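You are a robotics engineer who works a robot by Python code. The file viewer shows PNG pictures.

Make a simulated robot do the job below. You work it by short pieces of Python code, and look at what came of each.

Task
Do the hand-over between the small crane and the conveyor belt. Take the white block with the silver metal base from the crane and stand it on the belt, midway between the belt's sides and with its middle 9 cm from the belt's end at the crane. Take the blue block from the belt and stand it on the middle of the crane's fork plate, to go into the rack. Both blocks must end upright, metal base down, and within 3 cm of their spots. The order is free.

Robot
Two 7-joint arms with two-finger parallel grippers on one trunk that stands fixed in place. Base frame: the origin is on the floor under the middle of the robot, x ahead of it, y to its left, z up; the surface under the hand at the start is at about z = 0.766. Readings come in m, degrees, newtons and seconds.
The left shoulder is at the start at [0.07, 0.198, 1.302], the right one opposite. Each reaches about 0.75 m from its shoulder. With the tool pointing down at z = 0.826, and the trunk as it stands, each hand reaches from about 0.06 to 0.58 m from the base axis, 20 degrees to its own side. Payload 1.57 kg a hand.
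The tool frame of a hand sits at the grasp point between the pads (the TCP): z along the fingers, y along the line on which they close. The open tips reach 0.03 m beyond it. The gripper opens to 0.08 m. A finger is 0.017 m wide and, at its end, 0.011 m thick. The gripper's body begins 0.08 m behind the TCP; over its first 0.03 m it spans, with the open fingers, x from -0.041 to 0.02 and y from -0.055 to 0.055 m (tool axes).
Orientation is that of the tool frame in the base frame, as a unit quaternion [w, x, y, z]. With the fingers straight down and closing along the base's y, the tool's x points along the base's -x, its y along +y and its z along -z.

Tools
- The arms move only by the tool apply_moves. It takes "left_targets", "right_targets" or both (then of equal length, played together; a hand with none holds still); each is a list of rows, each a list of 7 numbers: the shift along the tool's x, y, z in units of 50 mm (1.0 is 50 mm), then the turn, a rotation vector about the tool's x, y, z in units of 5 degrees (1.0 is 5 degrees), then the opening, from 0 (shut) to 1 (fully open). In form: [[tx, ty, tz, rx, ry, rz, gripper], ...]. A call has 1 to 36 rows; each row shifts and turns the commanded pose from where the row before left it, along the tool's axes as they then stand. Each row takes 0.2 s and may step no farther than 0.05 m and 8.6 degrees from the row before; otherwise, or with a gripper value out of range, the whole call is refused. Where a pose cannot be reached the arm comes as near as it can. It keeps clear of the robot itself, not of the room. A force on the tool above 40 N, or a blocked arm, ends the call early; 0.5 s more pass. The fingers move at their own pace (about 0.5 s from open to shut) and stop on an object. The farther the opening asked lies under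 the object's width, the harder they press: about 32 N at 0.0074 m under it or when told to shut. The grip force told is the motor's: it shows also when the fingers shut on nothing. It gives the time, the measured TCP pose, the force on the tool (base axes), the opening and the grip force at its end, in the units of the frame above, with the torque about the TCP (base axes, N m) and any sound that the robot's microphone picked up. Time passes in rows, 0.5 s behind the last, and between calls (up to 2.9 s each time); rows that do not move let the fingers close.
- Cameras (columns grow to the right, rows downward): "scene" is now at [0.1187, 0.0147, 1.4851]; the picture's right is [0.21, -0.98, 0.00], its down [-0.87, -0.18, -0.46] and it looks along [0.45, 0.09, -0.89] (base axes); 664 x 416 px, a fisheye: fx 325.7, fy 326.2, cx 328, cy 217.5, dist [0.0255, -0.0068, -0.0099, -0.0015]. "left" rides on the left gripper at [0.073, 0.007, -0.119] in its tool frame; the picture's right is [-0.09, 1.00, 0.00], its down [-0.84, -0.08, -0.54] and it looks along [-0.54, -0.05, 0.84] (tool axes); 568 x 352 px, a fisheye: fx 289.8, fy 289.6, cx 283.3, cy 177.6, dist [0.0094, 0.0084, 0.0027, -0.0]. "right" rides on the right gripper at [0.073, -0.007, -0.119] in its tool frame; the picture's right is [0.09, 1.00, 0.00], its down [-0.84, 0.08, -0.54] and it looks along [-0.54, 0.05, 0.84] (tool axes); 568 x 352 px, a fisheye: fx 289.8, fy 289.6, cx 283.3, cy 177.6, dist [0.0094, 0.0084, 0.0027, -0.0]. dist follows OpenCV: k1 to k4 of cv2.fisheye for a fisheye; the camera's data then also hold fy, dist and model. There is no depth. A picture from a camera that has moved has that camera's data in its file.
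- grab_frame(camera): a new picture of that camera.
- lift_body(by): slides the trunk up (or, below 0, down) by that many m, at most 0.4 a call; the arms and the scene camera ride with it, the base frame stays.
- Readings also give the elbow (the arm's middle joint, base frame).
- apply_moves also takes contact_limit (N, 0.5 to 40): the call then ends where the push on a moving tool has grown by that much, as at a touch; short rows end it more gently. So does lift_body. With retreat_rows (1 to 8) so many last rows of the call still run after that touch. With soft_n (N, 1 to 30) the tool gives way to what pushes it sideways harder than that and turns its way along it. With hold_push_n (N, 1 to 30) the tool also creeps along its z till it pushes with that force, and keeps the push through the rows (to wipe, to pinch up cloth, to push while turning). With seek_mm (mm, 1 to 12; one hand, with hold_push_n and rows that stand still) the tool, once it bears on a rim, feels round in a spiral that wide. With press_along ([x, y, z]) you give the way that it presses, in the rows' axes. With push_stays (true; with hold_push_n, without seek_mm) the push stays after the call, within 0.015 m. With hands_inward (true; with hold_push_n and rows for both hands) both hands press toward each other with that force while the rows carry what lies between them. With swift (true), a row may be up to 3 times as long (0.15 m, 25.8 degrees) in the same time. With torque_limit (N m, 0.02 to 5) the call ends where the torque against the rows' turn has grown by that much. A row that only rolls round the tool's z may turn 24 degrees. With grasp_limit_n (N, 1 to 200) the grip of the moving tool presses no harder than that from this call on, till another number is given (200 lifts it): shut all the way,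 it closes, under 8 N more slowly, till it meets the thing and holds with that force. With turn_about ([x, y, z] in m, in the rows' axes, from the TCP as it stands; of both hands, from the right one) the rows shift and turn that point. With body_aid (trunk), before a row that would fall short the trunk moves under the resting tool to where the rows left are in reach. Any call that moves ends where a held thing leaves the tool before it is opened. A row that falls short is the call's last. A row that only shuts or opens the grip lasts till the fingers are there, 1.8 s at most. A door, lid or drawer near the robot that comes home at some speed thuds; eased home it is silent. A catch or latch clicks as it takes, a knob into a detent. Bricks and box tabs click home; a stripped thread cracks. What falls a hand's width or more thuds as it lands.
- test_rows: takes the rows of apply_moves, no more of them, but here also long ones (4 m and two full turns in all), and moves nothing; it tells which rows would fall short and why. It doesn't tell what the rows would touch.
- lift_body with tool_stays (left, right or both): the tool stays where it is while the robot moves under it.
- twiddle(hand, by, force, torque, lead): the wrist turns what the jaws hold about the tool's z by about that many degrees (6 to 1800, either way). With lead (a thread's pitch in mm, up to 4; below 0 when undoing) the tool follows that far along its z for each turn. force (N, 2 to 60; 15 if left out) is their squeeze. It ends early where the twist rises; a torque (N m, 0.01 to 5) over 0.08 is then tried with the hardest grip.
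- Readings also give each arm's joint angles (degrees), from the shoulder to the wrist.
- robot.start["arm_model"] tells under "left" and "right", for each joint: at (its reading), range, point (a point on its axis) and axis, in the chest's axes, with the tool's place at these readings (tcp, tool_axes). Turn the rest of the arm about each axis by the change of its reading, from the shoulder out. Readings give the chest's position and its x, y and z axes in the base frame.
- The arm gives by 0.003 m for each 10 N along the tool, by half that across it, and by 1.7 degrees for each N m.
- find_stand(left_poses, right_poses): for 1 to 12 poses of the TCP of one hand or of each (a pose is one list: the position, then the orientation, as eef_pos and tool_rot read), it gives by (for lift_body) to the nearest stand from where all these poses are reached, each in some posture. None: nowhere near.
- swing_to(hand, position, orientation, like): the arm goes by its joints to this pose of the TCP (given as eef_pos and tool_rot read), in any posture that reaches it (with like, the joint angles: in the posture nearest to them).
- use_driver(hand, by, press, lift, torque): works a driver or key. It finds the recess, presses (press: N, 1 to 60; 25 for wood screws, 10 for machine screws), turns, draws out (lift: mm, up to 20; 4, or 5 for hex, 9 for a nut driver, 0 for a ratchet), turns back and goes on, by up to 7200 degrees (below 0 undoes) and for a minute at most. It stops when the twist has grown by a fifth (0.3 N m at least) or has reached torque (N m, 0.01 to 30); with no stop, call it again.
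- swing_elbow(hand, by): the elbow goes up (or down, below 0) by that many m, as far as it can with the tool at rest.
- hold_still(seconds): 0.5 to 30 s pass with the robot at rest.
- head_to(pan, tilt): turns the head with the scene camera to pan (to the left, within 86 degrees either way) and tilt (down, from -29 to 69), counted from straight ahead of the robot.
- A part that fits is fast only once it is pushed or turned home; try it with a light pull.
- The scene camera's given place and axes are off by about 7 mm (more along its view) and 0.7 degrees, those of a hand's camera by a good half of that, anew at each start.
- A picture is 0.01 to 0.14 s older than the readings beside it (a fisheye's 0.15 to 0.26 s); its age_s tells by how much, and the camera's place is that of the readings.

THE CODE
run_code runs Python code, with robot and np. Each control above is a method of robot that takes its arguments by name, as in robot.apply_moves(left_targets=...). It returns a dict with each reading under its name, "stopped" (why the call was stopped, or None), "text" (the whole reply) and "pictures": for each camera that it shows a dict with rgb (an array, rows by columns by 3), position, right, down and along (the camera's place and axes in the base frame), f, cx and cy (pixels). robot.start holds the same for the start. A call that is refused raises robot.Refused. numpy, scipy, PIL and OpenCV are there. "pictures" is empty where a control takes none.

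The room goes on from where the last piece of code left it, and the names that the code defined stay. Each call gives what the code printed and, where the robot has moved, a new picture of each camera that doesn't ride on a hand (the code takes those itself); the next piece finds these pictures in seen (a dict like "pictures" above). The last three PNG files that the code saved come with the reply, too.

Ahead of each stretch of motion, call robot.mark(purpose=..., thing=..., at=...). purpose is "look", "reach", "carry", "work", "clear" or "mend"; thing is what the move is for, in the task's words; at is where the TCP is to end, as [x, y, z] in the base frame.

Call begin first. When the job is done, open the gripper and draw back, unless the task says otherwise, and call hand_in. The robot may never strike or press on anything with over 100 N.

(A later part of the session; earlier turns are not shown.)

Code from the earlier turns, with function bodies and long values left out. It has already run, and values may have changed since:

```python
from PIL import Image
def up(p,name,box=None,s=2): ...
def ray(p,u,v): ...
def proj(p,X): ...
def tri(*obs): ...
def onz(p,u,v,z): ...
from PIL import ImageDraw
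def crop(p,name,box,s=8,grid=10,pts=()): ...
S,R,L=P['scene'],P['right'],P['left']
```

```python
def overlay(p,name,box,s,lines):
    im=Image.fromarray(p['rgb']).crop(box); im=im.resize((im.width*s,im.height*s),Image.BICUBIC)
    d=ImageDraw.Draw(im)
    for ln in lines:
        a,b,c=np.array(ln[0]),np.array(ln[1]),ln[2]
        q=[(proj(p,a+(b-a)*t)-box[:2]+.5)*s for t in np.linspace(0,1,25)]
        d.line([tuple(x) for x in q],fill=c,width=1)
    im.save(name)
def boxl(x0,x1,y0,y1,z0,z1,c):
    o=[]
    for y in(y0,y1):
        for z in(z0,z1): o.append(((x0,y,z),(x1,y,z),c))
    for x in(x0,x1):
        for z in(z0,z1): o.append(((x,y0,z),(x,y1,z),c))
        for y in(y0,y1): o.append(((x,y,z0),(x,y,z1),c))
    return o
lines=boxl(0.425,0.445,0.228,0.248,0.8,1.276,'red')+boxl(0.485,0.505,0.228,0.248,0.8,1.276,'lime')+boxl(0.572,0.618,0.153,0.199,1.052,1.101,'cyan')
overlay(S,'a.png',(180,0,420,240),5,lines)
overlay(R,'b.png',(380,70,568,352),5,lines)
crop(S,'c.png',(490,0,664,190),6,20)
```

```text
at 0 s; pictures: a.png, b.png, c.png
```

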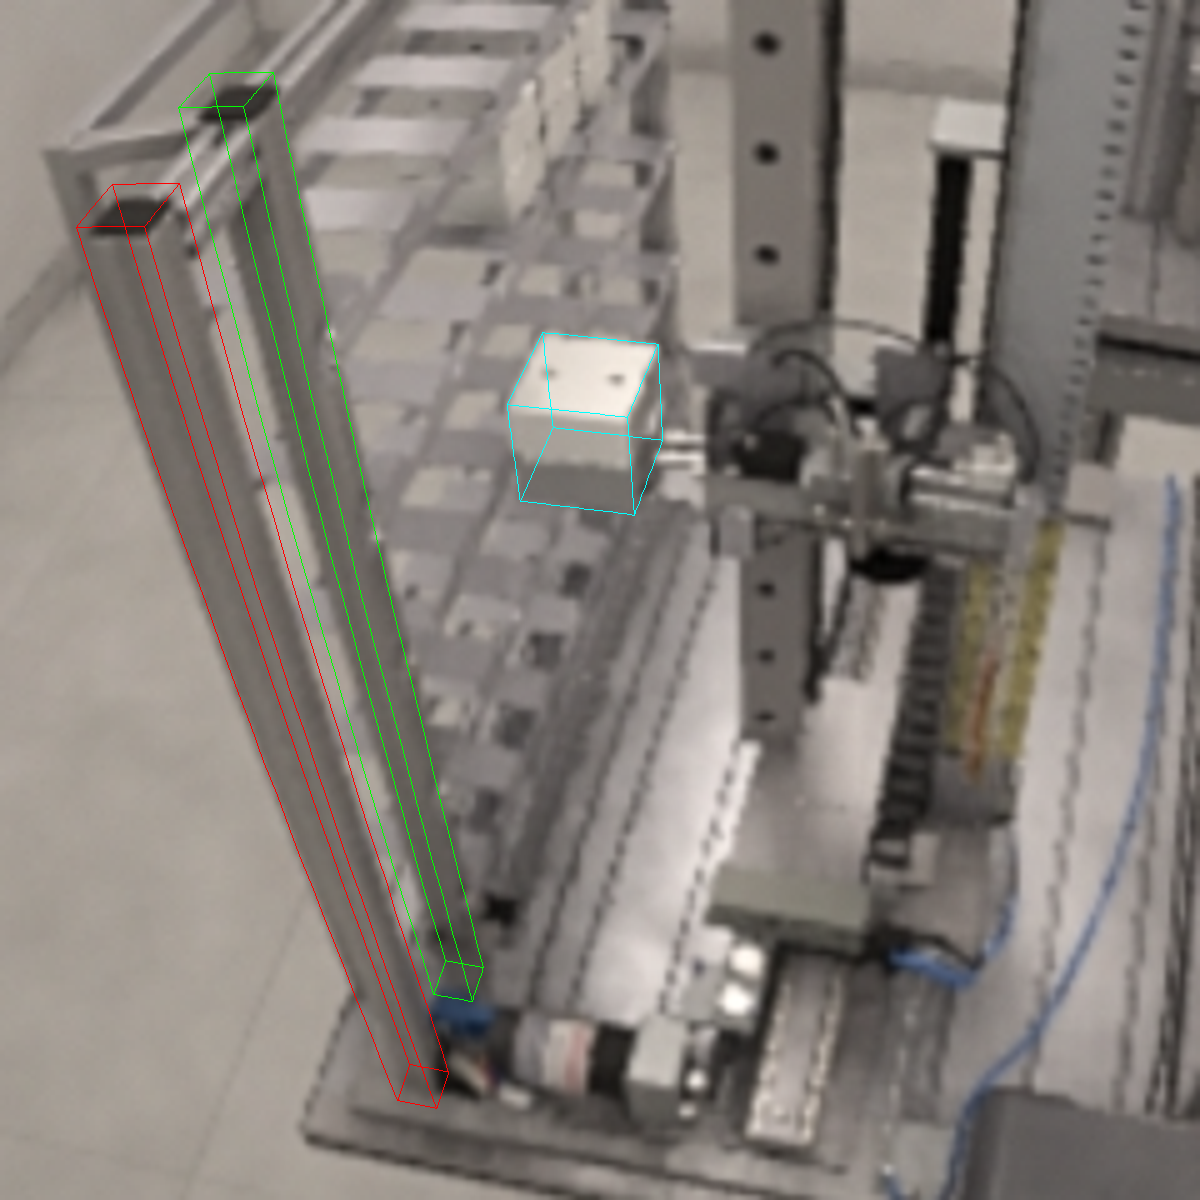

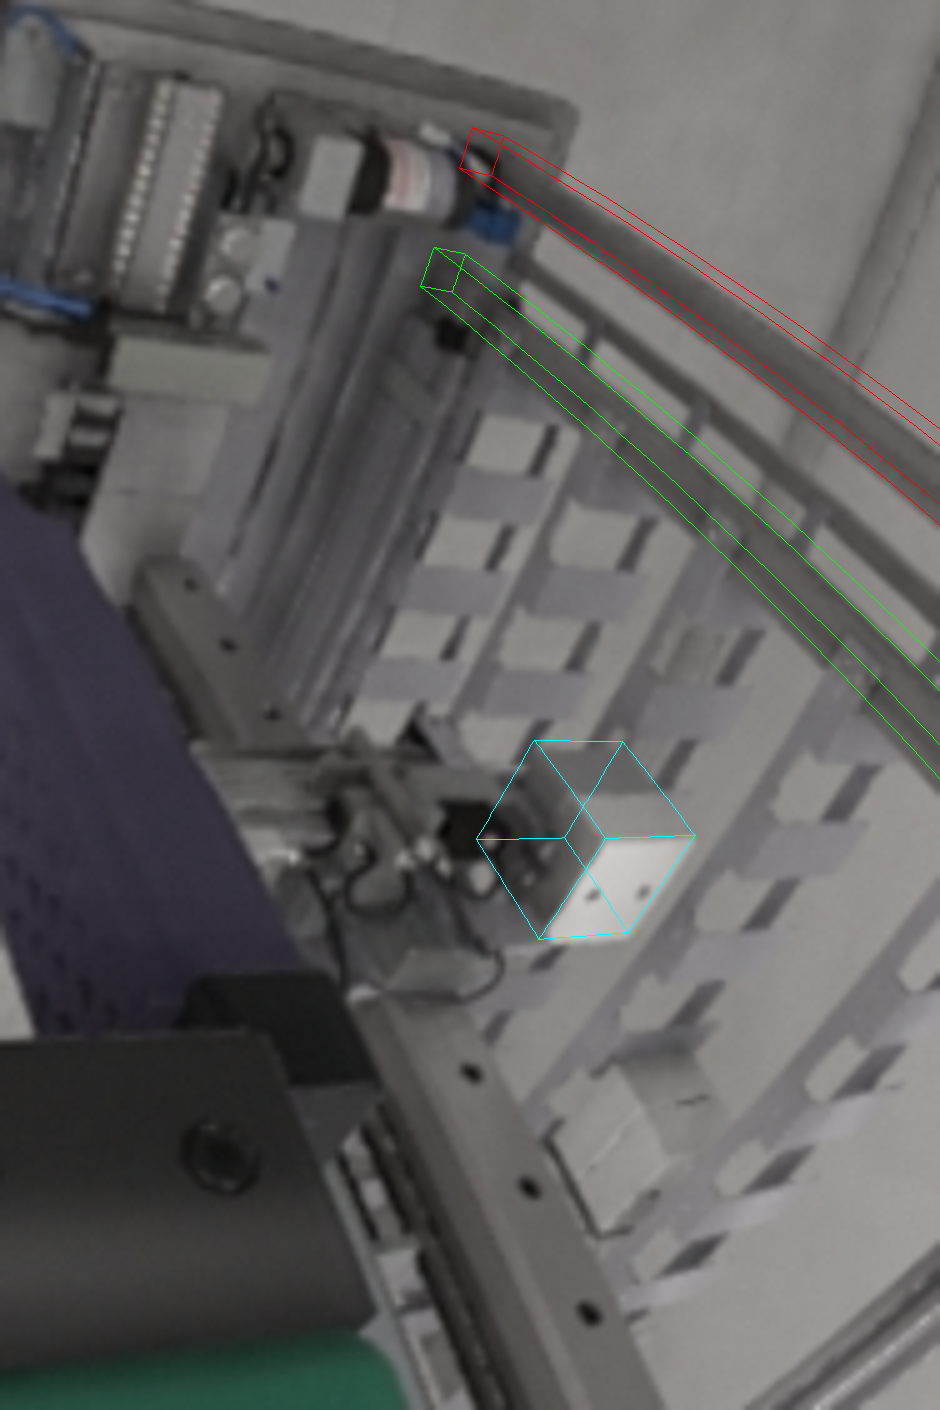

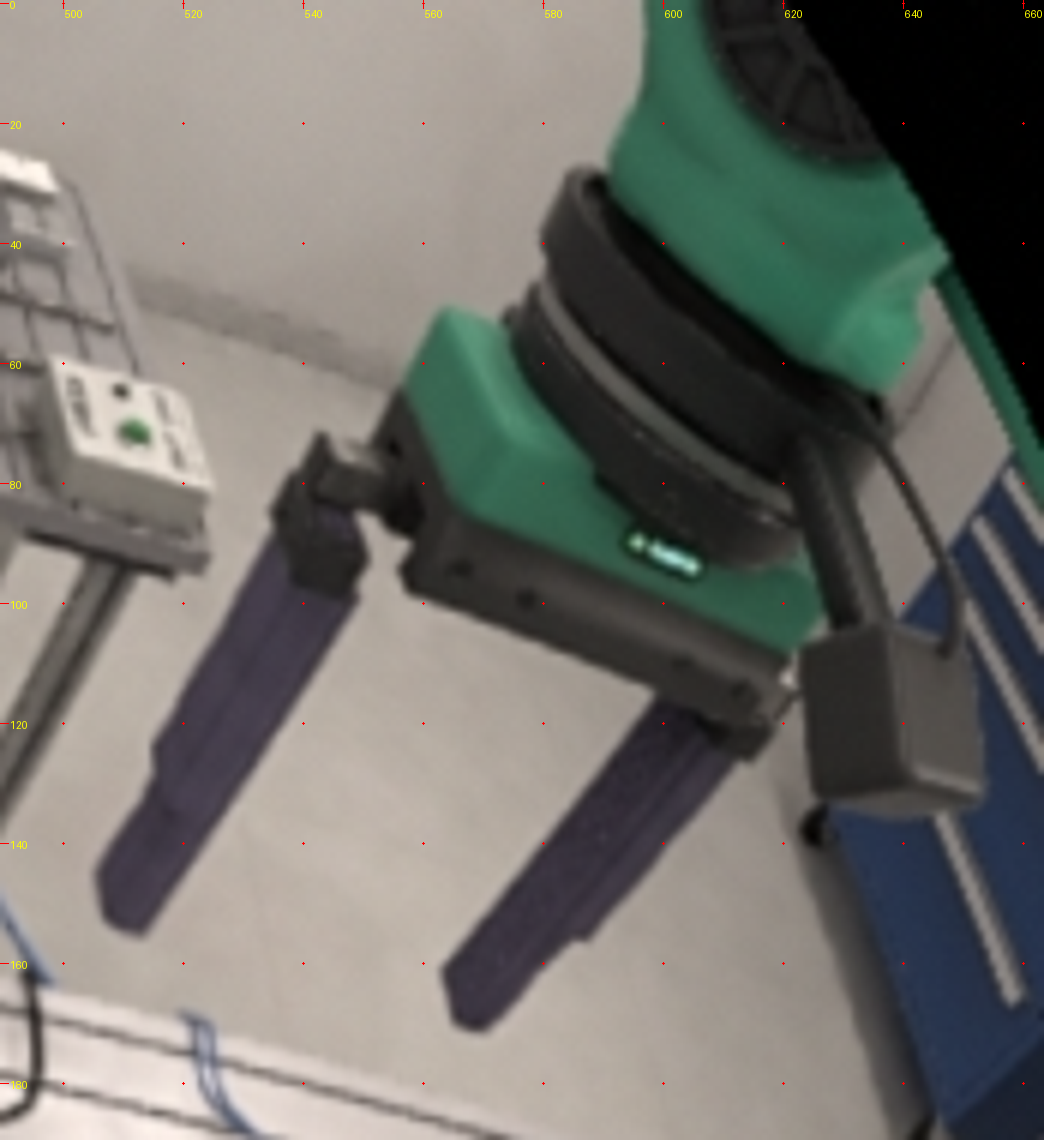

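```python
from scipy.spatial.transform import Rotation as Rot
def q2R(q): return Rot.from_quat([q[1],q[2],q[3],q[0]]).as_matrix()
def R2q(M):
    x,y,z,w=Rot.from_matrix(M).as_quat(); return [w,x,y,z]
st=robot.start
def toolines(pos,M,ls): return [(pos+M@np.array(a),pos+M@np.array(b),c) for a,b,c in ls]
gl=boxl(-.0085,.0085,.04,.051,-.03,.03,'yellow')+boxl(-.0085,.0085,-.051,-.04,-.03,.03,'yellow')+boxl(-.041,.02,-.055,.055,-.11,-.08,'red')+boxl(-.041,.02,-.04,.04,-.11,-.08,'cyan')
for zz in(-.13,-.15,-.21):
    for k in range(24):
        a,b=k*np.pi/12,(k+1)*np.pi/12
        gl.append(((.035*np.cos(a),.035*np.sin(a),zz),(.035*np.cos(b),.035*np.sin(b),zz),'lime'))
gl+=boxl(.062,.092,-.02,.006,-.145,-.115,'magenta')
pr=np.array(st['right_eef_pos']);Mr=q2R(st['right_tool_rot'])
overlay(S,'a.png',(490,0,664,190),6,toolines(pr,Mr,gl))
pl=np.array(st['left_eef_pos']);Ml=q2R(st['left_tool_rot'])
overlay(S,'b.png',(0,0,150,160),6,toolines(pl,Ml,gl))
overlay(R,'c.png',(60,100,500,352),3,toolines(pr,Mr,gl[:48]))
```

```text
at 0 s; pictures: a.png, b.png, c.png
```

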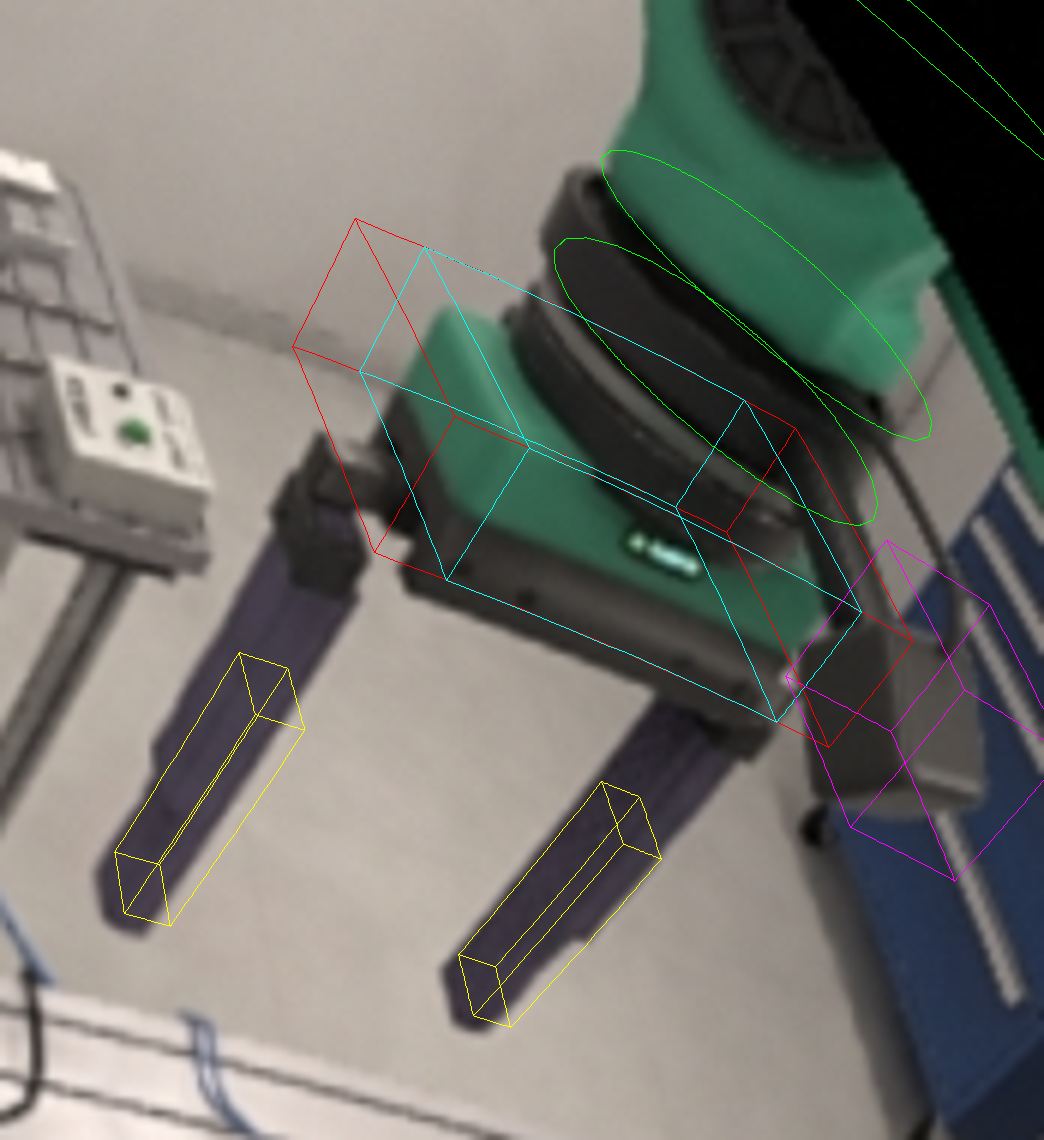

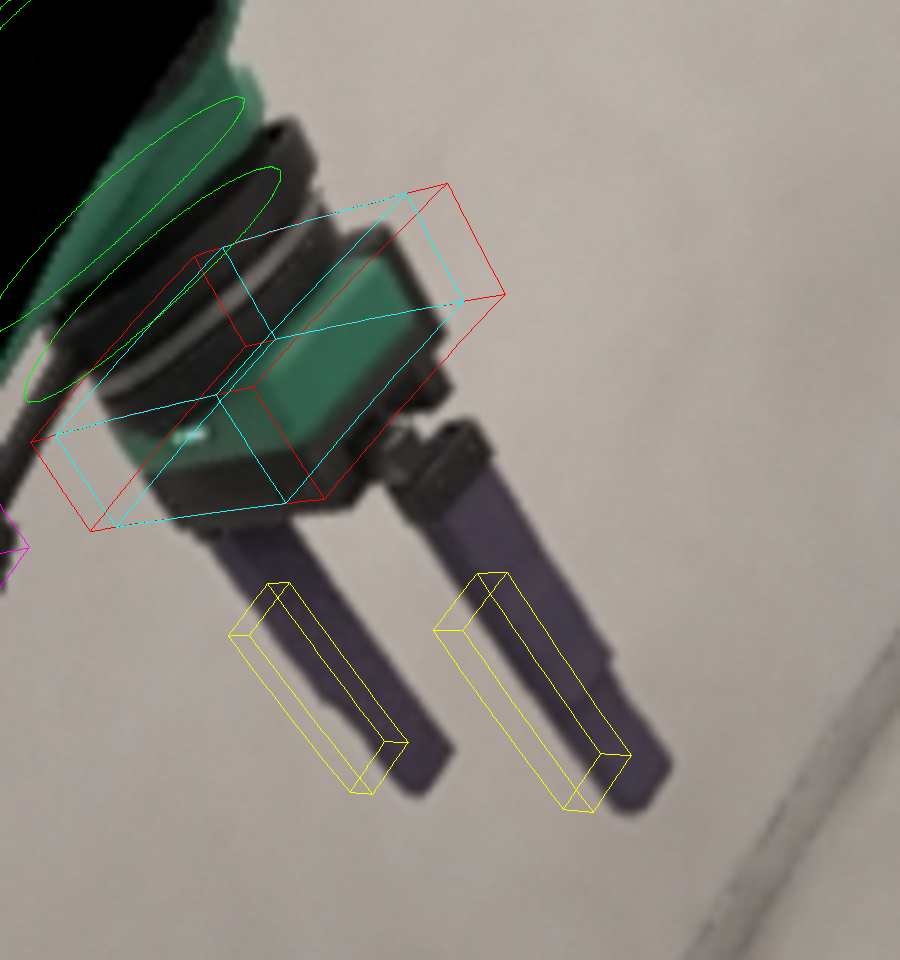

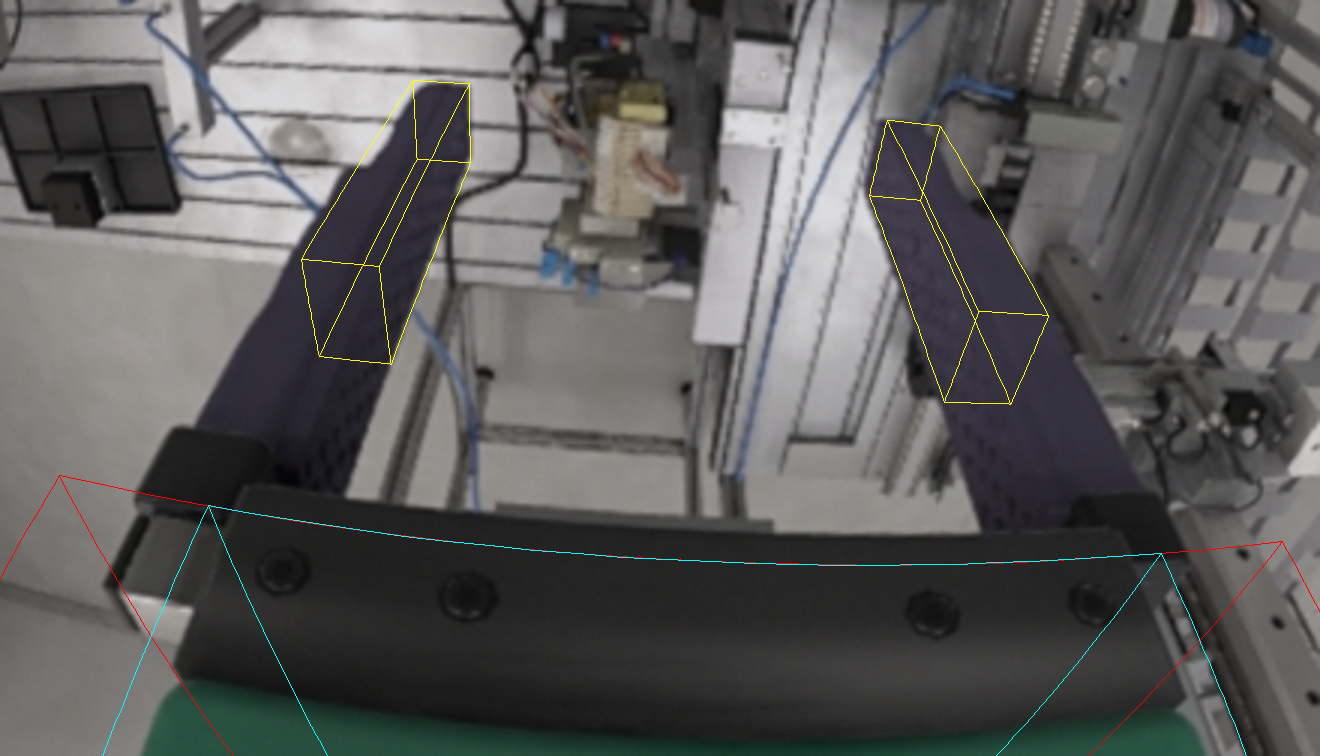

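```python
from scipy.optimize import least_squares
def corr(p,c):
    q=dict(p); A=np.c_[p['right'],p['down'],p['along']]
    U,_,Vt=np.linalg.svd(A);A=U@Vt
    B=A@Rot.from_rotvec(c[3:]).as_matrix()
    q['position']=p['position']+A@c[:3]; q['right'],q['down'],q['along']=B.T
    return q
PIC={'S':('scene',S),'R':('right',R),'L':('left',L)}
known=[] # (pic, X, uv)
def tp(pos,M,v): return pos+M@np.array(v)
for X,sh in [(tp(pr,Mr,[.0085,.04,.03]),(-4.3,1.8)),(tp(pr,Mr,[0,-.04,.03]),(-3.2,1.6)),(tp(pl,Ml,[0,.04,.03]),(8,.8)),(tp(pl,Ml,[.0085,-.04,.03]),(8.5,.4))]:
    known.append(('S',X,proj(S,X)+sh,1.0))
for X,sh in [(tp(pr,Mr,[0,.04,.03]),(-.5,.3)),(tp(pr,Mr,[0,-.04,.03]),(0,.5))]:
    known.append(('R',X,proj(R,X)+sh,1.0))
PT=dict(h1={'S':(289.3,74.2),'R':(508.3,247.9)},h2={'S':(302.8,75.3),'R':(498,248.6)},
 bh1={'S':(493.3,241.3),'R':(235.4,76.1),'L':(12.1,162.4)},bh2={'S':(503.7,243.2),'R':(220,75.3),'L':(7,163.3)},
 railend={'S':(391.5,244.3),'R':(361,67.5),'L':(73.5,131)},railstart={'S':(437.5,252.8),'R':(306,60.3),'L':(43.5,137.8)},
 screw1={'S':(450.7,252),'R':(291,59)},screw2={'S':(469.3,255.4),'R':(265.3,57)},
 m1={'S':(332.8,50.3),'R':(473.7,284)},m2={'S':(332.8,117.3),'R':(434,212.3)},m3={'S':(332.8,130.7),'R':(425,198.5)},
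 m4={'S':(332.8,30),'R':(485.3,306.5)},m5={'S':(332.8,8),'R':(497.5,332)},
 knob={'S':(329.5,87.7),'R':(477.5,237.6)},red={'S':(465,215.3),'R':(264.7,113.2),'L':(47,175)},
 w1={'S':(328.6,191.4),'R':(424.3,128),'L':(142.3,162)},w2={'S':(326.8,199.4),'R':(426.5,117.5),'L':(139,152.4)},
 tc={'S':(240,226),'R':(494,91),'L':(223,95)})
def BA(PT,known,verbose=True):
    names=list(PT); cams=['scene','right','left']
    X0=[tri(*[(PIC[k][1],*uv) for k,uv in PT[n].items()])[0] for n in names]
    sg={'scene':np.r_[.004,.004,.007,[np.radians(.45)]*3],'right':np.r_[.002,.002,.003,[np.radians(.25)]*3],'left':np.r_[.002,.002,.003,[np.radians(.25)]*3]}
    def unpack(v): return {c:v[6*i:6*i+6]*sg[c] for i,c in enumerate(cams)},v[18:].reshape(-1,3)
    def f(v):
        C,X=unpack(v); pc={k:corr(p,C[c]) for k,(c,p) in PIC.items()}
        r=list(v[:18])
        for k,Xk,uv,s in known: r+=list((proj(pc[k],Xk)-uv)/s)
        for n,x in zip(names,X):
            for k,uv in PT[n].items(): r+=list((proj(pc[k],x)-uv)/.5)
        return np.array(r)
    o=least_squares(f,np.r_[np.zeros(18),np.ravel(X0)],loss='soft_l1',f_scale=2,x_scale='jac')
    C,X=unpack(o.x); pc={k:corr(p,C[c]) for k,(c,p) in PIC.items()}
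    if verbose:
        for c in cams: print(c,C[c][:3]*1000,np.degrees(C[c][3:]))
        for k,Xk,uv,s in known: print('known',k,np.round(proj(pc[k],Xk)-uv,1))
        for n,x in zip(names,X): print(n,x,[(k,round(float(np.linalg.norm(proj(pc[k],x)-uv)),1)) for k,uv in PT[n].items()])
    return C,dict(zip(names,X)),pc
C,X,pc=BA(PT,known)
```

```text
scene [  2.4865   1.7546 -10.8819] [ 0.1927 -0.497  -0.263 ]
right [-0.9137  0.2705 -3.799 ] [0.0349 0.3523 0.1089]
left [ 2.5804 -1.4011 -0.9889] [0.1287 0.1824 0.0446]
known S [ 1.2 -0.1]
known S [-0.1 -0. ]
known S [-1.2 -0.3]
known S [-1.7  0.3]
known R [-1.4 -0.2]
known R [1.1 0.1]
h1 [0.5964 0.1952 1.1046] [('S', 0.3), ('R', 0.3)]
h2 [0.5967 0.1684 1.1047] [('S', 0.2), ('R', 0.1)]
bh1 [ 0.4342 -0.2788  0.8984] [('S', 0.2), ('R', 0.1), ('L', 0.3)]
bh2 [ 0.4339 -0.3041  0.899 ] [('S', 0.3), ('R', 0.2), ('L', 0.2)]
railend [ 0.407  -0.0627  0.8463] [('S', 0.3), ('R', 0.1), ('L', 0.2)]
railstart [ 0.4049 -0.1646  0.8545] [('S', 0.7), ('R', 0.7), ('L', 0.2)]
screw1 [ 0.4042 -0.1908  0.8688] [('S', 0.1), ('R', 0.1)]
screw2 [ 0.4041 -0.2339  0.87  ] [('S', 0.1), ('R', 0.1)]
m1 [0.6406 0.1197 1.1396] [('S', 0.1), ('R', 0.1)]
m2 [0.6366 0.1179 0.9607] [('S', 0.1), ('R', 0.1)]
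m3 [0.6376 0.1178 0.9137] [('S', 0.1), ('R', 0.1)]
m4 [0.6406 0.1199 1.1847] [('S', 0.2), ('R', 0.2)]
m5 [0.6409 0.1201 1.2308] [('S', 0.0), ('R', 0.0)]
knob [0.578  0.1126 1.097 ] [('S', 0.2), ('R', 0.1)]
red [ 0.514  -0.2287  0.8469] [('S', 0.7), ('R', 0.2), ('L', 1.0)]
w1 [0.5074 0.0991 0.8479] [('S', 0.4), ('R', 0.5), ('L', 0.3)]
w2 [0.4847 0.0981 0.8464] [('S', 0.9), ('R', 0.7), ('L', 0.1)]
tc [0.4007 0.2981 0.7934] [('S', 0.6), ('R', 0.4), ('L', 0.2)]
at 0 s; pictures: none, as the robot has not moved
```

```python
Sc,Rc,Lc=pc['S'],pc['R'],pc['L']
for n,o in dict(beam_nl=[(Sc,426.5,207),(Rc,322.5,113.5),(Lc,62,175)],beam_nr=[(Sc,442,209),(Rc,304,112.5),(Lc,52,175)],
   beam_fl=[(Sc,431.5,133),(Rc,308,214),(Lc,95,241)],beam_fr=[(Sc,444,134),(Rc,292,213),(Lc,88,243)],
   car=[(Sc,321,95),(Rc,480,224)]).items(): print(n,*tri(*o))
for uv in [(378,218),(374,243),(372,244),(376,218),(391,222)]: print(uv,onz(Sc,*uv,0.85))
for uv in [(381,70),(375,100),(356,98),(361,68),(306,61),(306,92),(215,56),(215,84)]: print(uv,onz(Rc,*uv,0.85))
def orient(p,yaw):
    p=np.radians(p); z=np.array([np.cos(p),0,-np.sin(p)]); y=np.array([0,1.,0]); x=np.cross(y,z)
    return Rot.from_euler('z',yaw,degrees=True).as_matrix()@np.c_[x,y,z]
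from scipy.interpolate import CubicSpline, PchipInterpolator
def plan(p0,M0,g0,wps,vmax=0.04,wmax=6.0,n=None,ease=True):
    # wps: list of (pos,M,grip); smooth path through them
    ps=np.array([p0]+[w[0] for w in wps],float); Ms=[M0]+[w[1] for w in wps]; gs=[g0]+[w[2] for w in wps]
    rv=np.array([Rot.from_matrix(M0.T@M).as_rotvec() for M in Ms])
    seg=np.maximum(np.linalg.norm(np.diff(ps,axis=0),axis=1)/vmax,np.degrees(np.linalg.norm(np.diff(rv,axis=0),axis=1))/wmax)
    seg=np.maximum(seg,1e-3); s=np.r_[0,np.cumsum(seg)]
    fp,fr,fg=PchipInterpolator(s,ps),PchipInterpolator(s,rv),PchipInterpolator(s,gs)
    if n is None: n=int(np.ceil(s[-1]))+(3 if ease else 0)
    w=np.ones(n)
    if ease:
        k=np.arange(n); w=np.minimum(1,np.minimum((k+1)/3,(n-k)/4))
    t=np.cumsum(w)/w.sum()*s[-1]
    poses=[(fp(x),M0@Rot.from_rotvec(fr(x)).as_matrix(),float(np.clip(fg(x),0,1))) for x in t]
    return torows(p0,M0,poses),poses
def torows(p0,M0,poses):
    rows=[];p,M=np.array(p0),M0
    for q,N,g in poses:
        rows.append([*(M.T@(q-p)/0.05),*(np.degrees(Rot.from_matrix(M.T@N).as_rotvec())/5),g]); p,M=q,N
    return [[float(x) for x in r] for r in rows]
Mg=orient(40,5)
Wg=np.array([0.587,0.181,1.092])
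pre=Wg-0.10*Mg[:,2]+[0,-0.012,0]
print(pre)
rows,poses=plan(pr,Mr,1,[([0.44,-0.03,1.21],orient(62,8),0.9),(pre,Mg,0.78)])
print(len(rows),np.abs(np.array(rows)).max(0))
r2,_=plan(pre,Mg,.78,[(Wg,Mg,.78)])
print(robot.test_rows(right_targets=rows+r2)['text'])
```

```text
beam_nl [ 0.4957 -0.1257  0.8812] [array([ 0.2, -0. ]), array([0.2, 1.7]), array([-0.3, -1.3])]
beam_nr [ 0.494  -0.1597  0.8851] [array([-0.3,  0.7]), array([-0.1,  0.7]), array([-0.2,  0.2])]
beam_fl [ 0.7086 -0.1241  0.8937] [array([-0.2,  0.4]), array([-0.1, -0.6]), array([-0. ,  0.8])]
beam_fr [ 0.7151 -0.1573  0.8918] [array([-0.5,  0.7]), array([-0.3,  1.2]), array([-0.2, -0.2])]
car [0.571  0.1273 1.0777] [array([0.1, 1.9]), array([0.5, 2.2])]
(378, 218) [ 0.4619 -0.0235  0.85  ]
(374, 243) [ 0.4    -0.0239  0.85  ]
(372, 244) [ 0.3968 -0.02    0.85  ]
(376, 218) [ 0.461 -0.019  0.85 ]
(391, 222) [ 0.4582 -0.0538  0.85  ]
(381, 70) [ 0.405  -0.0254  0.85  ]
(375, 100) [ 0.4639 -0.0248  0.85  ]
(356, 98) [ 0.4652 -0.0626  0.85  ]
(361, 68) [ 0.4075 -0.0637  0.85  ]
(306, 61) [ 0.408  -0.1636  0.85  ]
(306, 92) [ 0.465  -0.1568  0.85  ]
(215, 56) [ 0.4101 -0.3232  0.85  ]
(215, 84) [ 0.4621 -0.3224  0.85  ]
[0.5107 0.1623 1.1563]
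14 [0.1832 0.6327 0.365  0.0936 1.0855 0.4122 0.9942]
every row is in reach
at 0 s; pictures: scene
```

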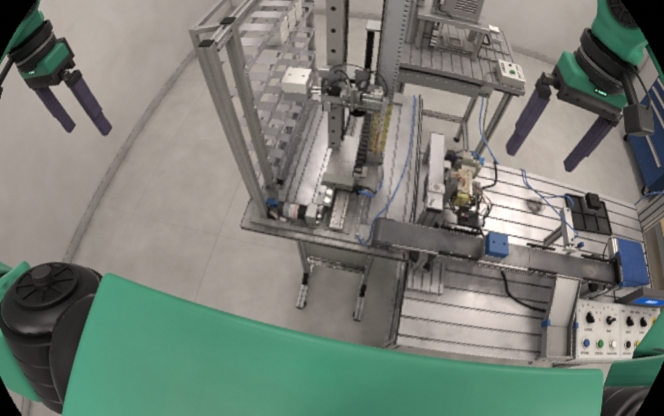

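```python
Mb=orient(40,0)
Bs=np.array([0.4255,-0.112,0.887]); Bl=np.array([0.4245,-0.2915,0.887])
seq=[([0.44,-0.03,1.21],orient(62,8),0.9),(pre,Mg,.78),(Wg,Mg,.78),(Wg+[0,0,.025],Mg,0),(Wg+[-.1,-.02,.04],Mg,0),([.43,-.05,1.0],Mb,0),(Bs,Mb,0),(Bs+[-.03,0,.06],Mb,1),(Bl+[-.03,0,.06],Mb,1),(Bl,Mb,1),(Bl+[0,0,.08],Mb,0),([.44,0,1.08],Mb,0),(pre,Mg,0),(Wg,Mg,0)]
seq=[(np.array(a,float),b,c) for a,b,c in seq]
print(robot.test_rows(right_targets=torows(pr,Mr,seq))['text'])
am=st['arm_model']['right']
def fk(q,chest=np.array(st['chest position']),CA=np.array(st['chest axes']).T):
    Rm=np.eye(3);t=np.zeros(3);pts=[];axs=[]
    for i in range(7):
        a=np.array(am['axis'][i]);a/=np.linalg.norm(a);c=np.array(am['point'][i])
        pts.append(chest+CA@(Rm@c+t));axs.append(CA@Rm@a)
        Ri=Rot.from_rotvec(a*np.radians(q[i]-am['at'][i])).as_matrix()
        t=t+Rm@(c-Ri@c);Rm=Rm@Ri
    return chest+CA@(Rm@np.array(am['tcp'])+t),CA@Rm@np.array(am['tool_axes']).T,np.array(pts),np.array(axs)
rg=np.array(am['range'])
def ik(q0,p,M):
    def f(q):
        a,B,_,_=fk(q); return np.r_[(a-p)*1000,np.degrees(Rot.from_matrix(B@M.T).as_rotvec())*3,(q-q0)*.02]
    o=least_squares(f,np.clip(q0,rg[:,0]+.1,rg[:,1]-.1),bounds=(rg[:,0],rg[:,1])); return o.x,np.abs(o.fun[:6]).max()
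q=np.array(st['right_joint angles']);p,M=pr,Mr
for w in seq:
    _,ps=plan(p,M,1,[w],ease=False)
    for a,b,_ in ps: q,e=ik(q,a,b)
    p,M=w[0],w[1]; pts=fk(q)[2]
    print(p,np.round(q),round(e,1),'elbow',np.round(pts[3],2),'wrist',np.round(pts[5],3))
```

```text
right hand would fall short: row 9, 10, 11, 12 (row 9: joint 3, 5 at its end (1 is at the shoulder); short by 0.157 m and 0.0 degrees; another posture of the arm reaches the last pose; with body_aid the robot looks for a place from which the rows are in reach)
[ 0.44 -0.03  1.21] [  96.   34.  -74.  106. -105.   94. -119.] 0.0 elbow [ 0.29 -0.32  1.33] wrist [ 0.342 -0.044  1.395]
[0.5107 0.1623 1.1563] [  93.   -8.  -87.   73. -137.   81. -102.] 0.0 elbow [ 0.31 -0.14  1.31] wrist [0.35  0.148 1.291]
[0.587 0.181 1.092] [  84.  -21.  -87.   38. -142.   62. -114.] 0.0 elbow [ 0.29 -0.08  1.28] wrist [0.427 0.167 1.227]
[0.587 0.181 1.117] [  86.  -20.  -85.   40. -141.   65. -115.] 0.0 elbow [ 0.29 -0.09  1.29] wrist [0.427 0.167 1.252]
[0.487 0.161 1.132] [  91.   -7.  -89.   78. -139.   84.  -97.] 0.0 elbow [ 0.31 -0.14  1.3 ] wrist [0.327 0.147 1.267]
[ 0.43 -0.05  1.  ] [  85.   31. -111.  121. -157.   82.  -74.] 0.0 elbow [ 0.3  -0.31  1.27] wrist [ 0.269 -0.05   1.135]
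[ 0.4255 -0.112   0.887 ] [  91.   10. -147.  108. -164.   69.  -37.] 0.5 elbow [ 0.32 -0.23  1.28] wrist [ 0.265 -0.111  1.023]
[ 0.3955 -0.112   0.947 ] [ 102.   12. -145.  125. -159.   75.  -37.] 0.0 elbow [ 0.32 -0.24  1.33] wrist [ 0.235 -0.112  1.082]
[ 0.3945 -0.2915  0.947 ] [ -46.   54.   17.  124. -157.   32. -145.] 0.0 elbow [-0.01 -0.41  1.18] wrist [ 0.234 -0.291  1.082]
[ 0.4245 -0.2915  0.887 ] [ -28.   49.   -1.  107. -161.   27. -149.] 0.0 elbow [ 0.02 -0.39  1.14] wrist [ 0.264 -0.291  1.022]
[ 0.4245 -0.2915  0.967 ] [ -37.   56.   14.  122. -152.   37. -148.] 0.0 elbow [ 0.01 -0.41  1.18] wrist [ 0.264 -0.291  1.102]
[0.44 0.   1.08] [  58.   27.  -71.  122. -164.   98. -105.] 0.0 elbow [ 0.27 -0.29  1.18] wrist [0.279 0.    1.215]
[0.5107 0.1623 1.1563] [  70.  -10.  -64.   78. -164.   92. -118.] 0.0 elbow [ 0.3  -0.13  1.23] wrist [0.35  0.148 1.291]
[0.587 0.181 1.092] [  73.  -20.  -67.   43. -164.   67. -121.] 0.0 elbow [ 0.29 -0.09  1.25] wrist [0.427 0.167 1.227]
at 0 s; pictures: scene
```

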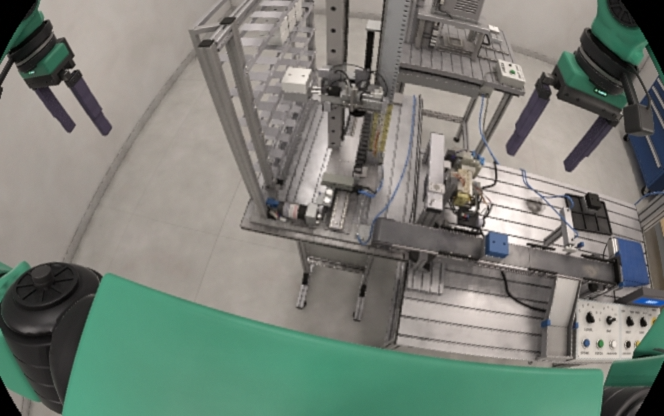

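```python
F=np.diag([-1.,-1,1])
def ori(p,yaw): return orient(p,yaw)@F
q0=np.array(st['right_joint angles'])
for pitch in (35,40):
  seq2=[(a,ori(pitch,5) if np.allclose(b,Mg) else ori(pitch,0),c) for a,b,c in seq[1:]]
  for seed in ([70,-8,-60,73,15,-85,-110],[50,-5,-35,73,-10,-85,-125]):
    q,e=ik(np.array(seed,float),*seq2[0][:2]);p,M=seq2[0][:2]
    print('pitch',pitch)
    for w in seq2:
        if np.linalg.norm(w[0]-p)>0:
            _,ps=plan(p,M,1,[w],ease=False)
            for a,b,_ in ps: q,e=ik(q,a,b)
        p,M=w[0],w[1]; pts=fk(q)[2]
        print(p,np.round(q),round(e,1),'elbow',np.round(pts[3],2))
```

```text
pitch 35
[0.5107 0.1623 1.1563] [  60.  -11.  -79.   85.    3.  -92. -103.] 0.0 elbow [ 0.28 -0.12  1.19]
[0.587 0.181 1.092] [  62.  -20.  -84.   53.    6.  -69. -101.] 0.0 elbow [ 0.27 -0.09  1.2 ]
[0.587 0.181 1.117] [  64.  -19.  -82.   55.    7.  -72. -103.] 0.0 elbow [ 0.28 -0.09  1.21]
[0.487 0.161 1.132] [  56.   -9.  -83.   89.    0.  -94. -100.] 0.0 elbow [ 0.27 -0.13  1.17]
[ 0.43 -0.05  1.  ] [ 36.  39. -92. 121. -20. -84. -86.] 0.0 elbow [ 0.19 -0.33  1.13]
[ 0.4255 -0.112   0.887 ] [ 30.  46. -97. 103. -33. -64. -69.] 0.0 elbow [ 0.16 -0.36  1.13]
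[ 0.3955 -0.112   0.947 ] [ 30.  53. -97. 121. -32. -73. -75.] 0.0 elbow [ 0.15 -0.38  1.15]
[ 0.3945 -0.2915  0.947 ] [ 30.  88. -95. 118. -49. -41. -49.] 0.0 elbow [ 0.09 -0.45  1.27]
[ 0.4245 -0.2915  0.887 ] [ 30.  74. -95. 100. -52. -39. -44.] 0.0 elbow [ 0.12 -0.43  1.22]
[ 0.4245 -0.2915  0.967 ] [ 34.  87. -92. 119. -40. -38. -56.] 0.0 elbow [ 0.09 -0.45  1.27]
[0.44 0.   1.08] [ 48.  26. -90. 125.  -7. -98. -91.] 0.0 elbow [ 0.25 -0.29  1.14]
[0.5107 0.1623 1.1563] [ 64.  -9. -83.  86.   9. -92. -99.] 0.0 elbow [ 0.29 -0.13  1.2 ]
[0.587 0.181 1.092] [ 65. -19. -88.  54.  11. -69. -98.] 0.0 elbow [ 0.28 -0.09  1.21]
pitch 35
[0.5107 0.1623 1.1563] [  41.  -21.  -64.   80.  -20.  -89. -120.] 0.0 elbow [ 0.23 -0.08  1.14]
[0.587 0.181 1.092] [  56.  -23.  -73.   50.   -5.  -68. -107.] 0.0 elbow [ 0.26 -0.08  1.18]
[0.587 0.181 1.117] [  58.  -23.  -71.   52.   -4.  -71. -109.] 0.0 elbow [ 0.26 -0.08  1.19]
[0.487 0.161 1.132] [  46.  -14.  -75.   86.  -11.  -93. -110.] 0.0 elbow [ 0.24 -0.11  1.14]
[ 0.43 -0.05  1.  ] [ 21.  35. -77. 120. -27. -80. -97.] 0.0 elbow [ 0.15 -0.32  1.1 ]
[ 0.4255 -0.112   0.887 ] [ 15.  43. -79. 102. -38. -60. -78.] 0.0 elbow [ 0.13 -0.35  1.11]
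[ 0.3955 -0.112   0.947 ] [ 13.  50. -79. 120. -36. -69. -84.] 0.0 elbow [ 0.12 -0.37  1.13]
[ 0.3945 -0.2915  0.947 ] [ 10.  88. -74. 118. -49. -41. -50.] 0.0 elbow [ 0.08 -0.45  1.27]
[ 0.4245 -0.2915  0.887 ] [ 12.  73. -74. 100. -53. -36. -49.] 0.0 elbow [ 0.1  -0.43  1.21]
[ 0.4245 -0.2915  0.967 ] [ 14.  87. -72. 119. -40. -38. -58.] 0.0 elbow [ 0.09 -0.45  1.27]
[0.44 0.   1.08] [  36.   23.  -80.  123.  -15.  -97. -101.] 0.0 elbow [ 0.21 -0.27  1.11]
[0.5107 0.1623 1.1563] [  56.  -13.  -76.   84.   -1.  -92. -107.] 0.0 elbow [ 0.27 -0.12  1.17]
[0.587 0.181 1.092] [  60.  -21.  -80.   51.    2.  -69. -103.] 0.0 elbow [ 0.27 -0.08  1.19]
pitch 40
[0.5107 0.1623 1.1563] [  61.  -13.  -76.   83.    8.  -94. -106.] 0.0 elbow [ 0.28 -0.12  1.19]
[0.587 0.181 1.092] [  64.  -22.  -81.   50.   12.  -70. -105.] 0.0 elbow [ 0.27 -0.08  1.21]
[0.587 0.181 1.117] [  66.  -21.  -79.   52.   13.  -73. -107.] 0.0 elbow [ 0.28 -0.08  1.22]
[0.487 0.161 1.132] [  57.  -11.  -80.   88.    5.  -96. -102.] 0.0 elbow [ 0.27 -0.13  1.17]
[ 0.43 -0.05  1.  ] [ 35.  38. -87. 123. -14. -85. -91.] 0.0 elbow [ 0.19 -0.33  1.13]
[ 0.4255 -0.112   0.887 ] [ 28.  46. -92. 106. -27. -63. -76.] 0.0 elbow [ 0.16 -0.36  1.13]
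[ 0.3955 -0.112   0.947 ] [ 27.  53. -91. 124. -25. -73. -81.] 0.0 elbow [ 0.15 -0.38  1.15]
[ 0.3945 -0.2915  0.947 ] [ 26.  89. -89. 121. -39. -38. -58.] 0.0 elbow [ 0.08 -0.45  1.27]
[ 0.4245 -0.2915  0.887 ] [ 26.  75. -88. 103. -42. -35. -54.] 0.0 elbow [ 0.11 -0.43  1.22]
[ 0.4245 -0.2915  0.967 ] [ 30.  88. -86. 122. -28. -37. -67.] 0.0 elbow [ 0.09 -0.45  1.27]
[0.44 0.   1.08] [  48.   26.  -86.  125.   -1. -100.  -94.] 0.0 elbow [ 0.25 -0.28  1.14]
[0.5107 0.1623 1.1563] [  65.  -11.  -80.   85.   14.  -94. -101.] 0.0 elbow [ 0.29 -0.13  1.21]
[0.587 0.181 1.092] [  67.  -20.  -86.   51.   17.  -70. -102.] 0.0 elbow [ 0.28 -0.09  1.22]
pitch 40
[0.5107 0.1623 1.1563] [  44.  -23.  -61.   78.  -14.  -92. -122.] 0.0 elbow [ 0.23 -0.08  1.15]
[0.587 0.181 1.092] [  61.  -23.  -77.   49.    7.  -70. -108.] 0.0 elbow [ 0.27 -0.08  1.2 ]
[0.587 0.181 1.117] [  63.  -23.  -74.   51.    8.  -73. -110.] 0.0 elbow [ 0.27 -0.08  1.21]
[0.487 0.161 1.132] [  52.  -13.  -76.   87.    0.  -96. -107.] 0.0 elbow [ 0.26 -0.12  1.16]
[ 0.43 -0.05  1.  ] [ 28.  36. -81. 123. -17. -84. -96.] 0.0 elbow [ 0.18 -0.32  1.11]
[ 0.4255 -0.112   0.887 ] [ 21.  45. -84. 106. -28. -62. -80.] 0.0 elbow [ 0.14 -0.36  1.12]
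[ 0.3955 -0.112   0.947 ] [ 20.  52. -84. 123. -27. -72. -85.] 0.0 elbow [ 0.13 -0.38  1.14]
[ 0.3945 -0.2915  0.947 ] [ 17.  89. -80. 121. -39. -38. -58.] 0.0 elbow [ 0.08 -0.45  1.27]
[ 0.4245 -0.2915  0.887 ] [ 18.  75. -80. 103. -41. -34. -57.] 0.0 elbow [ 0.1  -0.43  1.22]
[ 0.4245 -0.2915  0.967 ] [ 22.  88. -78. 122. -28. -37. -67.] 0.0 elbow [ 0.09 -0.45  1.27]
[0.44 0.   1.08] [  43.   24.  -82.  125.   -4. -100.  -98.] 0.0 elbow [ 0.24 -0.28  1.13]
[0.5107 0.1623 1.1563] [  62.  -12.  -77.   84.   10.  -94. -104.] 0.0 elbow [ 0.28 -0.12  1.19]
[0.587 0.181 1.092] [  65.  -21.  -82.   50.   13.  -70. -104.] 0.0 elbow [ 0.27 -0.08  1.21]
at 0 s; pictures: none, as the robot has not moved
```

```python
Mg=ori(35,5);Mb=ori(35,0)
def swingsim(tgt,M,seed):
    q1,e=ik(np.array(seed,float),np.array(tgt),M); print(tgt,np.round(q1),e)
    a=pr;b=np.array(tgt)
    for t in np.linspace(0,1,11):
        p,Mx,pts,_=fk(q0+(q1-q0)*t); u=np.clip((p-a)@(b-a)/((b-a)@(b-a)),0,1)
        print(' ',np.round(p,3),'dev %.2f'%np.linalg.norm(p-a-u*(b-a)),'wrist',np.round(pts[5],2),'z',np.round(Mx[:,2],2))
    return q1
swingsim([0.50,0.12,1.18],Mg,[75,0,-85,85,15,-92,-100]);
swingsim([0.49,0.0,1.20],Mg,[75,20,-85,100,15,-92,-100]);
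swingsim([0.49,-0.1,1.20],Mg,[75,40,-85,110,15,-92,-100]);
```

```text
[0.5, 0.12, 1.18] [ 70.   1. -84. 101.  15. -97. -96.] 0.001813082544765976
  [ 0.398 -0.207  1.239] dev 0.00 wrist [ 0.4  -0.21  1.45] z [ 0. -0. -1.]
  [ 0.415 -0.1    1.239] dev 0.03 wrist [ 0.4  -0.17  1.44] z [ 0.06  0.35 -0.93]
  [0.416 0.    1.267] dev 0.08 wrist [ 0.41 -0.14  1.42] z [ 0.05  0.67 -0.74]
  [0.414 0.078 1.313] dev 0.14 wrist [ 0.41 -0.11  1.41] z [ 0.04  0.89 -0.45]
  [0.424 0.13  1.364] dev 0.19 wrist [ 0.4  -0.08  1.39] z [ 0.09  0.99 -0.14]
  [0.451 0.156 1.4  ] dev 0.23 wrist [ 0.4  -0.05  1.38] z [0.24 0.96 0.11]
  [0.49  0.165 1.407] dev 0.23 wrist [ 0.39 -0.02  1.36] z [0.46 0.86 0.21]
  [0.528 0.164 1.378] dev 0.20 wrist [0.38 0.02 1.35] z [0.69 0.71 0.15]
  [0.548 0.156 1.319] dev 0.15 wrist [0.37 0.05 1.33] z [ 0.85  0.53 -0.05]
  [0.539 0.142 1.247] dev 0.08 wrist [0.35 0.08 1.31] z [ 0.89  0.32 -0.32]
  [0.5  0.12 1.18] dev 0.00 wrist [0.33 0.1  1.3 ] z [ 0.82  0.07 -0.57]
[0.49, 0.0, 1.2] [ 70.  28. -80. 128.  20. -98. -98.] 0.00264847248782063
  [ 0.398 -0.207  1.239] dev 0.00 wrist [ 0.4  -0.21  1.45] z [ 0. -0. -1.]
  [ 0.408 -0.108  1.241] dev 0.04 wrist [ 0.39 -0.18  1.44] z [ 0.07  0.35 -0.93]
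  [ 0.401 -0.017  1.27 ] dev 0.10 wrist [ 0.39 -0.16  1.42] z [ 0.06  0.67 -0.74]
  [0.392 0.051 1.319] dev 0.16 wrist [ 0.38 -0.14  1.41] z [ 0.05  0.89 -0.45]
  [0.396 0.09  1.374] dev 0.22 wrist [ 0.37 -0.12  1.4 ] z [ 0.1   0.99 -0.13]
  [0.42  0.103 1.415] dev 0.25 wrist [ 0.37 -0.1   1.39] z [0.24 0.96 0.12]
  [0.458 0.098 1.427] dev 0.25 wrist [ 0.36 -0.08  1.38] z [0.46 0.85 0.24]
  [0.499 0.082 1.402] dev 0.22 wrist [ 0.35 -0.06  1.36] z [0.69 0.7  0.18]
  [0.524 0.061 1.345] dev 0.16 wrist [ 0.34 -0.05  1.35] z [ 0.86  0.52 -0.02]
  [0.522 0.034 1.27 ] dev 0.08 wrist [ 0.33 -0.03  1.33] z [ 0.9   0.31 -0.31]
  [0.49 0.   1.2 ] dev 0.00 wrist [ 0.32 -0.02  1.32] z [ 0.82  0.07 -0.57]
[0.49, -0.1, 1.2] [  71.   55.  -79.  140.   26.  -84. -101.] 0.0045295959219453265
  [ 0.398 -0.207  1.239] dev 0.00 wrist [ 0.4  -0.21  1.45] z [ 0. -0. -1.]
  [ 0.402 -0.123  1.24 ] dev 0.06 wrist [ 0.39 -0.19  1.44] z [ 0.06  0.33 -0.94]
  [ 0.393 -0.045  1.266] dev 0.12 wrist [ 0.38 -0.18  1.43] z [ 0.07  0.64 -0.76]
  [0.385 0.012 1.311] dev 0.19 wrist [ 0.37 -0.17  1.42] z [ 0.07  0.86 -0.5 ]
  [0.389 0.043 1.362] dev 0.24 wrist [ 0.36 -0.16  1.4 ] z [ 0.12  0.97 -0.2 ]
  [0.411 0.05  1.403] dev 0.26 wrist [ 0.36 -0.15  1.39] z [0.26 0.96 0.05]
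  [0.448 0.037 1.418] dev 0.26 wrist [ 0.35 -0.15  1.38] z [0.47 0.87 0.18]
  [0.489 0.011 1.398] dev 0.23 wrist [ 0.34 -0.14  1.37] z [0.69 0.71 0.15]
  [ 0.517 -0.021  1.346] dev 0.17 wrist [ 0.34 -0.13  1.35] z [ 0.85  0.52 -0.03]
  [ 0.519 -0.059  1.274] dev 0.09 wrist [ 0.33 -0.12  1.34] z [ 0.9   0.31 -0.3 ]
  [ 0.49 -0.1   1.2 ] dev 0.00 wrist [ 0.32 -0.12  1.32] z [ 0.82  0.07 -0.57]
at 0 s; pictures: none, as the robot has not moved
```

```python
Wg=np.array([0.587,0.181,1.092])
pre=Wg-0.095*Mg[:,2]+[0,-0.010,0.005]
q1,e=ik(np.array([75,-5,-88,86,15,-92,-98.]),pre,Mg);print(pre,np.round(q1),e)
qm=np.array([88,48,-92,92,-35,0,-118.])
cs=CubicSpline([0,.52,1],np.array([q0,qm,q1]),bc_type='natural')
off=pr-fk(q0)[0]
T=np.linspace(0,1,401);FK=[fk(cs(t)) for t in T]
ds=[max(np.linalg.norm(b[0]-a[0])/.045,np.degrees(Rot.from_matrix(a[1].T@b[1]).magnitude())/8.2) for a,b in zip(FK,FK[1:])]
s=np.r_[0,np.cumsum(ds)];print(s[-1])
for t in np.linspace(0,1,11):
    p,Mx,pts,_=fk(cs(t));print(np.round(p,3),np.round(cs(t)),'wrist',np.round(pts[5],2),'z',np.round(Mx[:,2],2),'cam',np.round(p+Mx@[.08,0,-.125],2))
n=int(np.ceil(s[-1]))+2;k=np.arange(n);w=np.minimum(1,np.minimum((k+1)/2,(n-k)/3));tt=np.interp(np.cumsum(w)/w.sum()*s[-1],s,T)
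poses=[(fk(cs(t))[0]+off*(1-t),fk(cs(t))[1],1-.2*t) for t in tt];poses[-1]=(pre,Mg,.8)
rowsA=torows(pr,Mr,poses);A=np.array(rowsA)
print(n,np.linalg.norm(A[:,:3],axis=1).max()*.05,np.linalg.norm(A[:,3:6],axis=1).max()*5)
rest=[(Wg,Mg,.8),(Wg+[-.1,-.02,.04],Mg,0),(Bs,Mb,0),(Bl,Mb,0),(pre,Mg,0),(Wg,Mg,0)]
print(robot.test_rows(right_targets=rowsA+torows(pre,Mg,rest)[:36-n])['text'],36-n)
```

```text
[0.5095 0.1642 1.1515] [ 70.  -8. -89.  87.  15. -91. -93.] 0.0005627734720303342
25.138838296553132
[ 0.398 -0.207  1.239] [  96.   58.  -70.   97.  -83.  115. -139.] wrist [ 0.4  -0.21  1.45] z [ 0. -0. -1.] cam [ 0.32 -0.21  1.36]
[ 0.434 -0.143  1.228] [  95.   59.  -75.   96.  -74.   92. -135.] wrist [ 0.41 -0.21  1.43] z [ 0.1   0.32 -0.94] cam [ 0.34 -0.18  1.34]
[ 0.472 -0.087  1.239] [  94.   59.  -80.   95.  -65.   69. -132.] wrist [ 0.43 -0.21  1.4 ] z [ 0.22  0.6  -0.77] cam [ 0.37 -0.14  1.33]
[ 0.516 -0.05   1.264] [  92.   57.  -85.   94.  -56.   47. -128.] wrist [ 0.44 -0.21  1.38] z [ 0.37  0.76 -0.53] cam [ 0.4  -0.11  1.33]
[ 0.562 -0.03   1.292] [  91.   54.  -89.   93.  -47.   25. -123.] wrist [ 0.45 -0.2   1.35] z [ 0.53  0.8  -0.29] cam [ 0.43 -0.08  1.34]
[ 0.605 -0.019  1.31 ] [  89.   49.  -92.   92.  -37.    4. -119.] wrist [ 0.46 -0.17  1.33] z [ 0.69  0.72 -0.09] cam [ 0.47 -0.06  1.36]
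[ 0.636 -0.004  1.31 ] [  86.   42.  -93.   91.  -27.  -16. -114.] wrist [ 0.46 -0.13  1.31] z [0.82 0.58 0.01] cam [ 0.5  -0.03  1.36]
[0.649 0.023 1.289] [  82.   31.  -93.   90.  -17.  -35. -109.] wrist [ 0.46 -0.06  1.29] z [0.91 0.42 0.  ] cam [0.52 0.01 1.36]
[0.636 0.065 1.248] [  78.   19.  -92.   89.   -6.  -54. -104.] wrist [0.44 0.01 1.27] z [ 0.95  0.27 -0.13] cam [0.52 0.05 1.34]
[0.59  0.115 1.197] [ 74.   6. -90.  88.   4. -73. -98.] wrist [0.4  0.08 1.27] z [ 0.93  0.16 -0.34] cam [0.5  0.11 1.31]
[0.509 0.164 1.151] [ 70.  -8. -89.  87.  15. -91. -93.] wrist [0.34 0.15 1.27] z [ 0.82  0.07 -0.57] cam [0.45 0.16 1.29]
28 0.04271453011176431 7.778281314673022
right hand would fall short: row 21, 22, 23, 24, 25, 26, 27, 28, 29, 30, 31, 32, 33, 34 (row 21: joint 5 at its end (1 is at the shoulder); short by 0.022 m and 8.0 degrees; another posture of the arm reaches the last pose; with body_aid the robot looks for a place from which the rows are in reach) 8
at 0 s; pictures: scene
```

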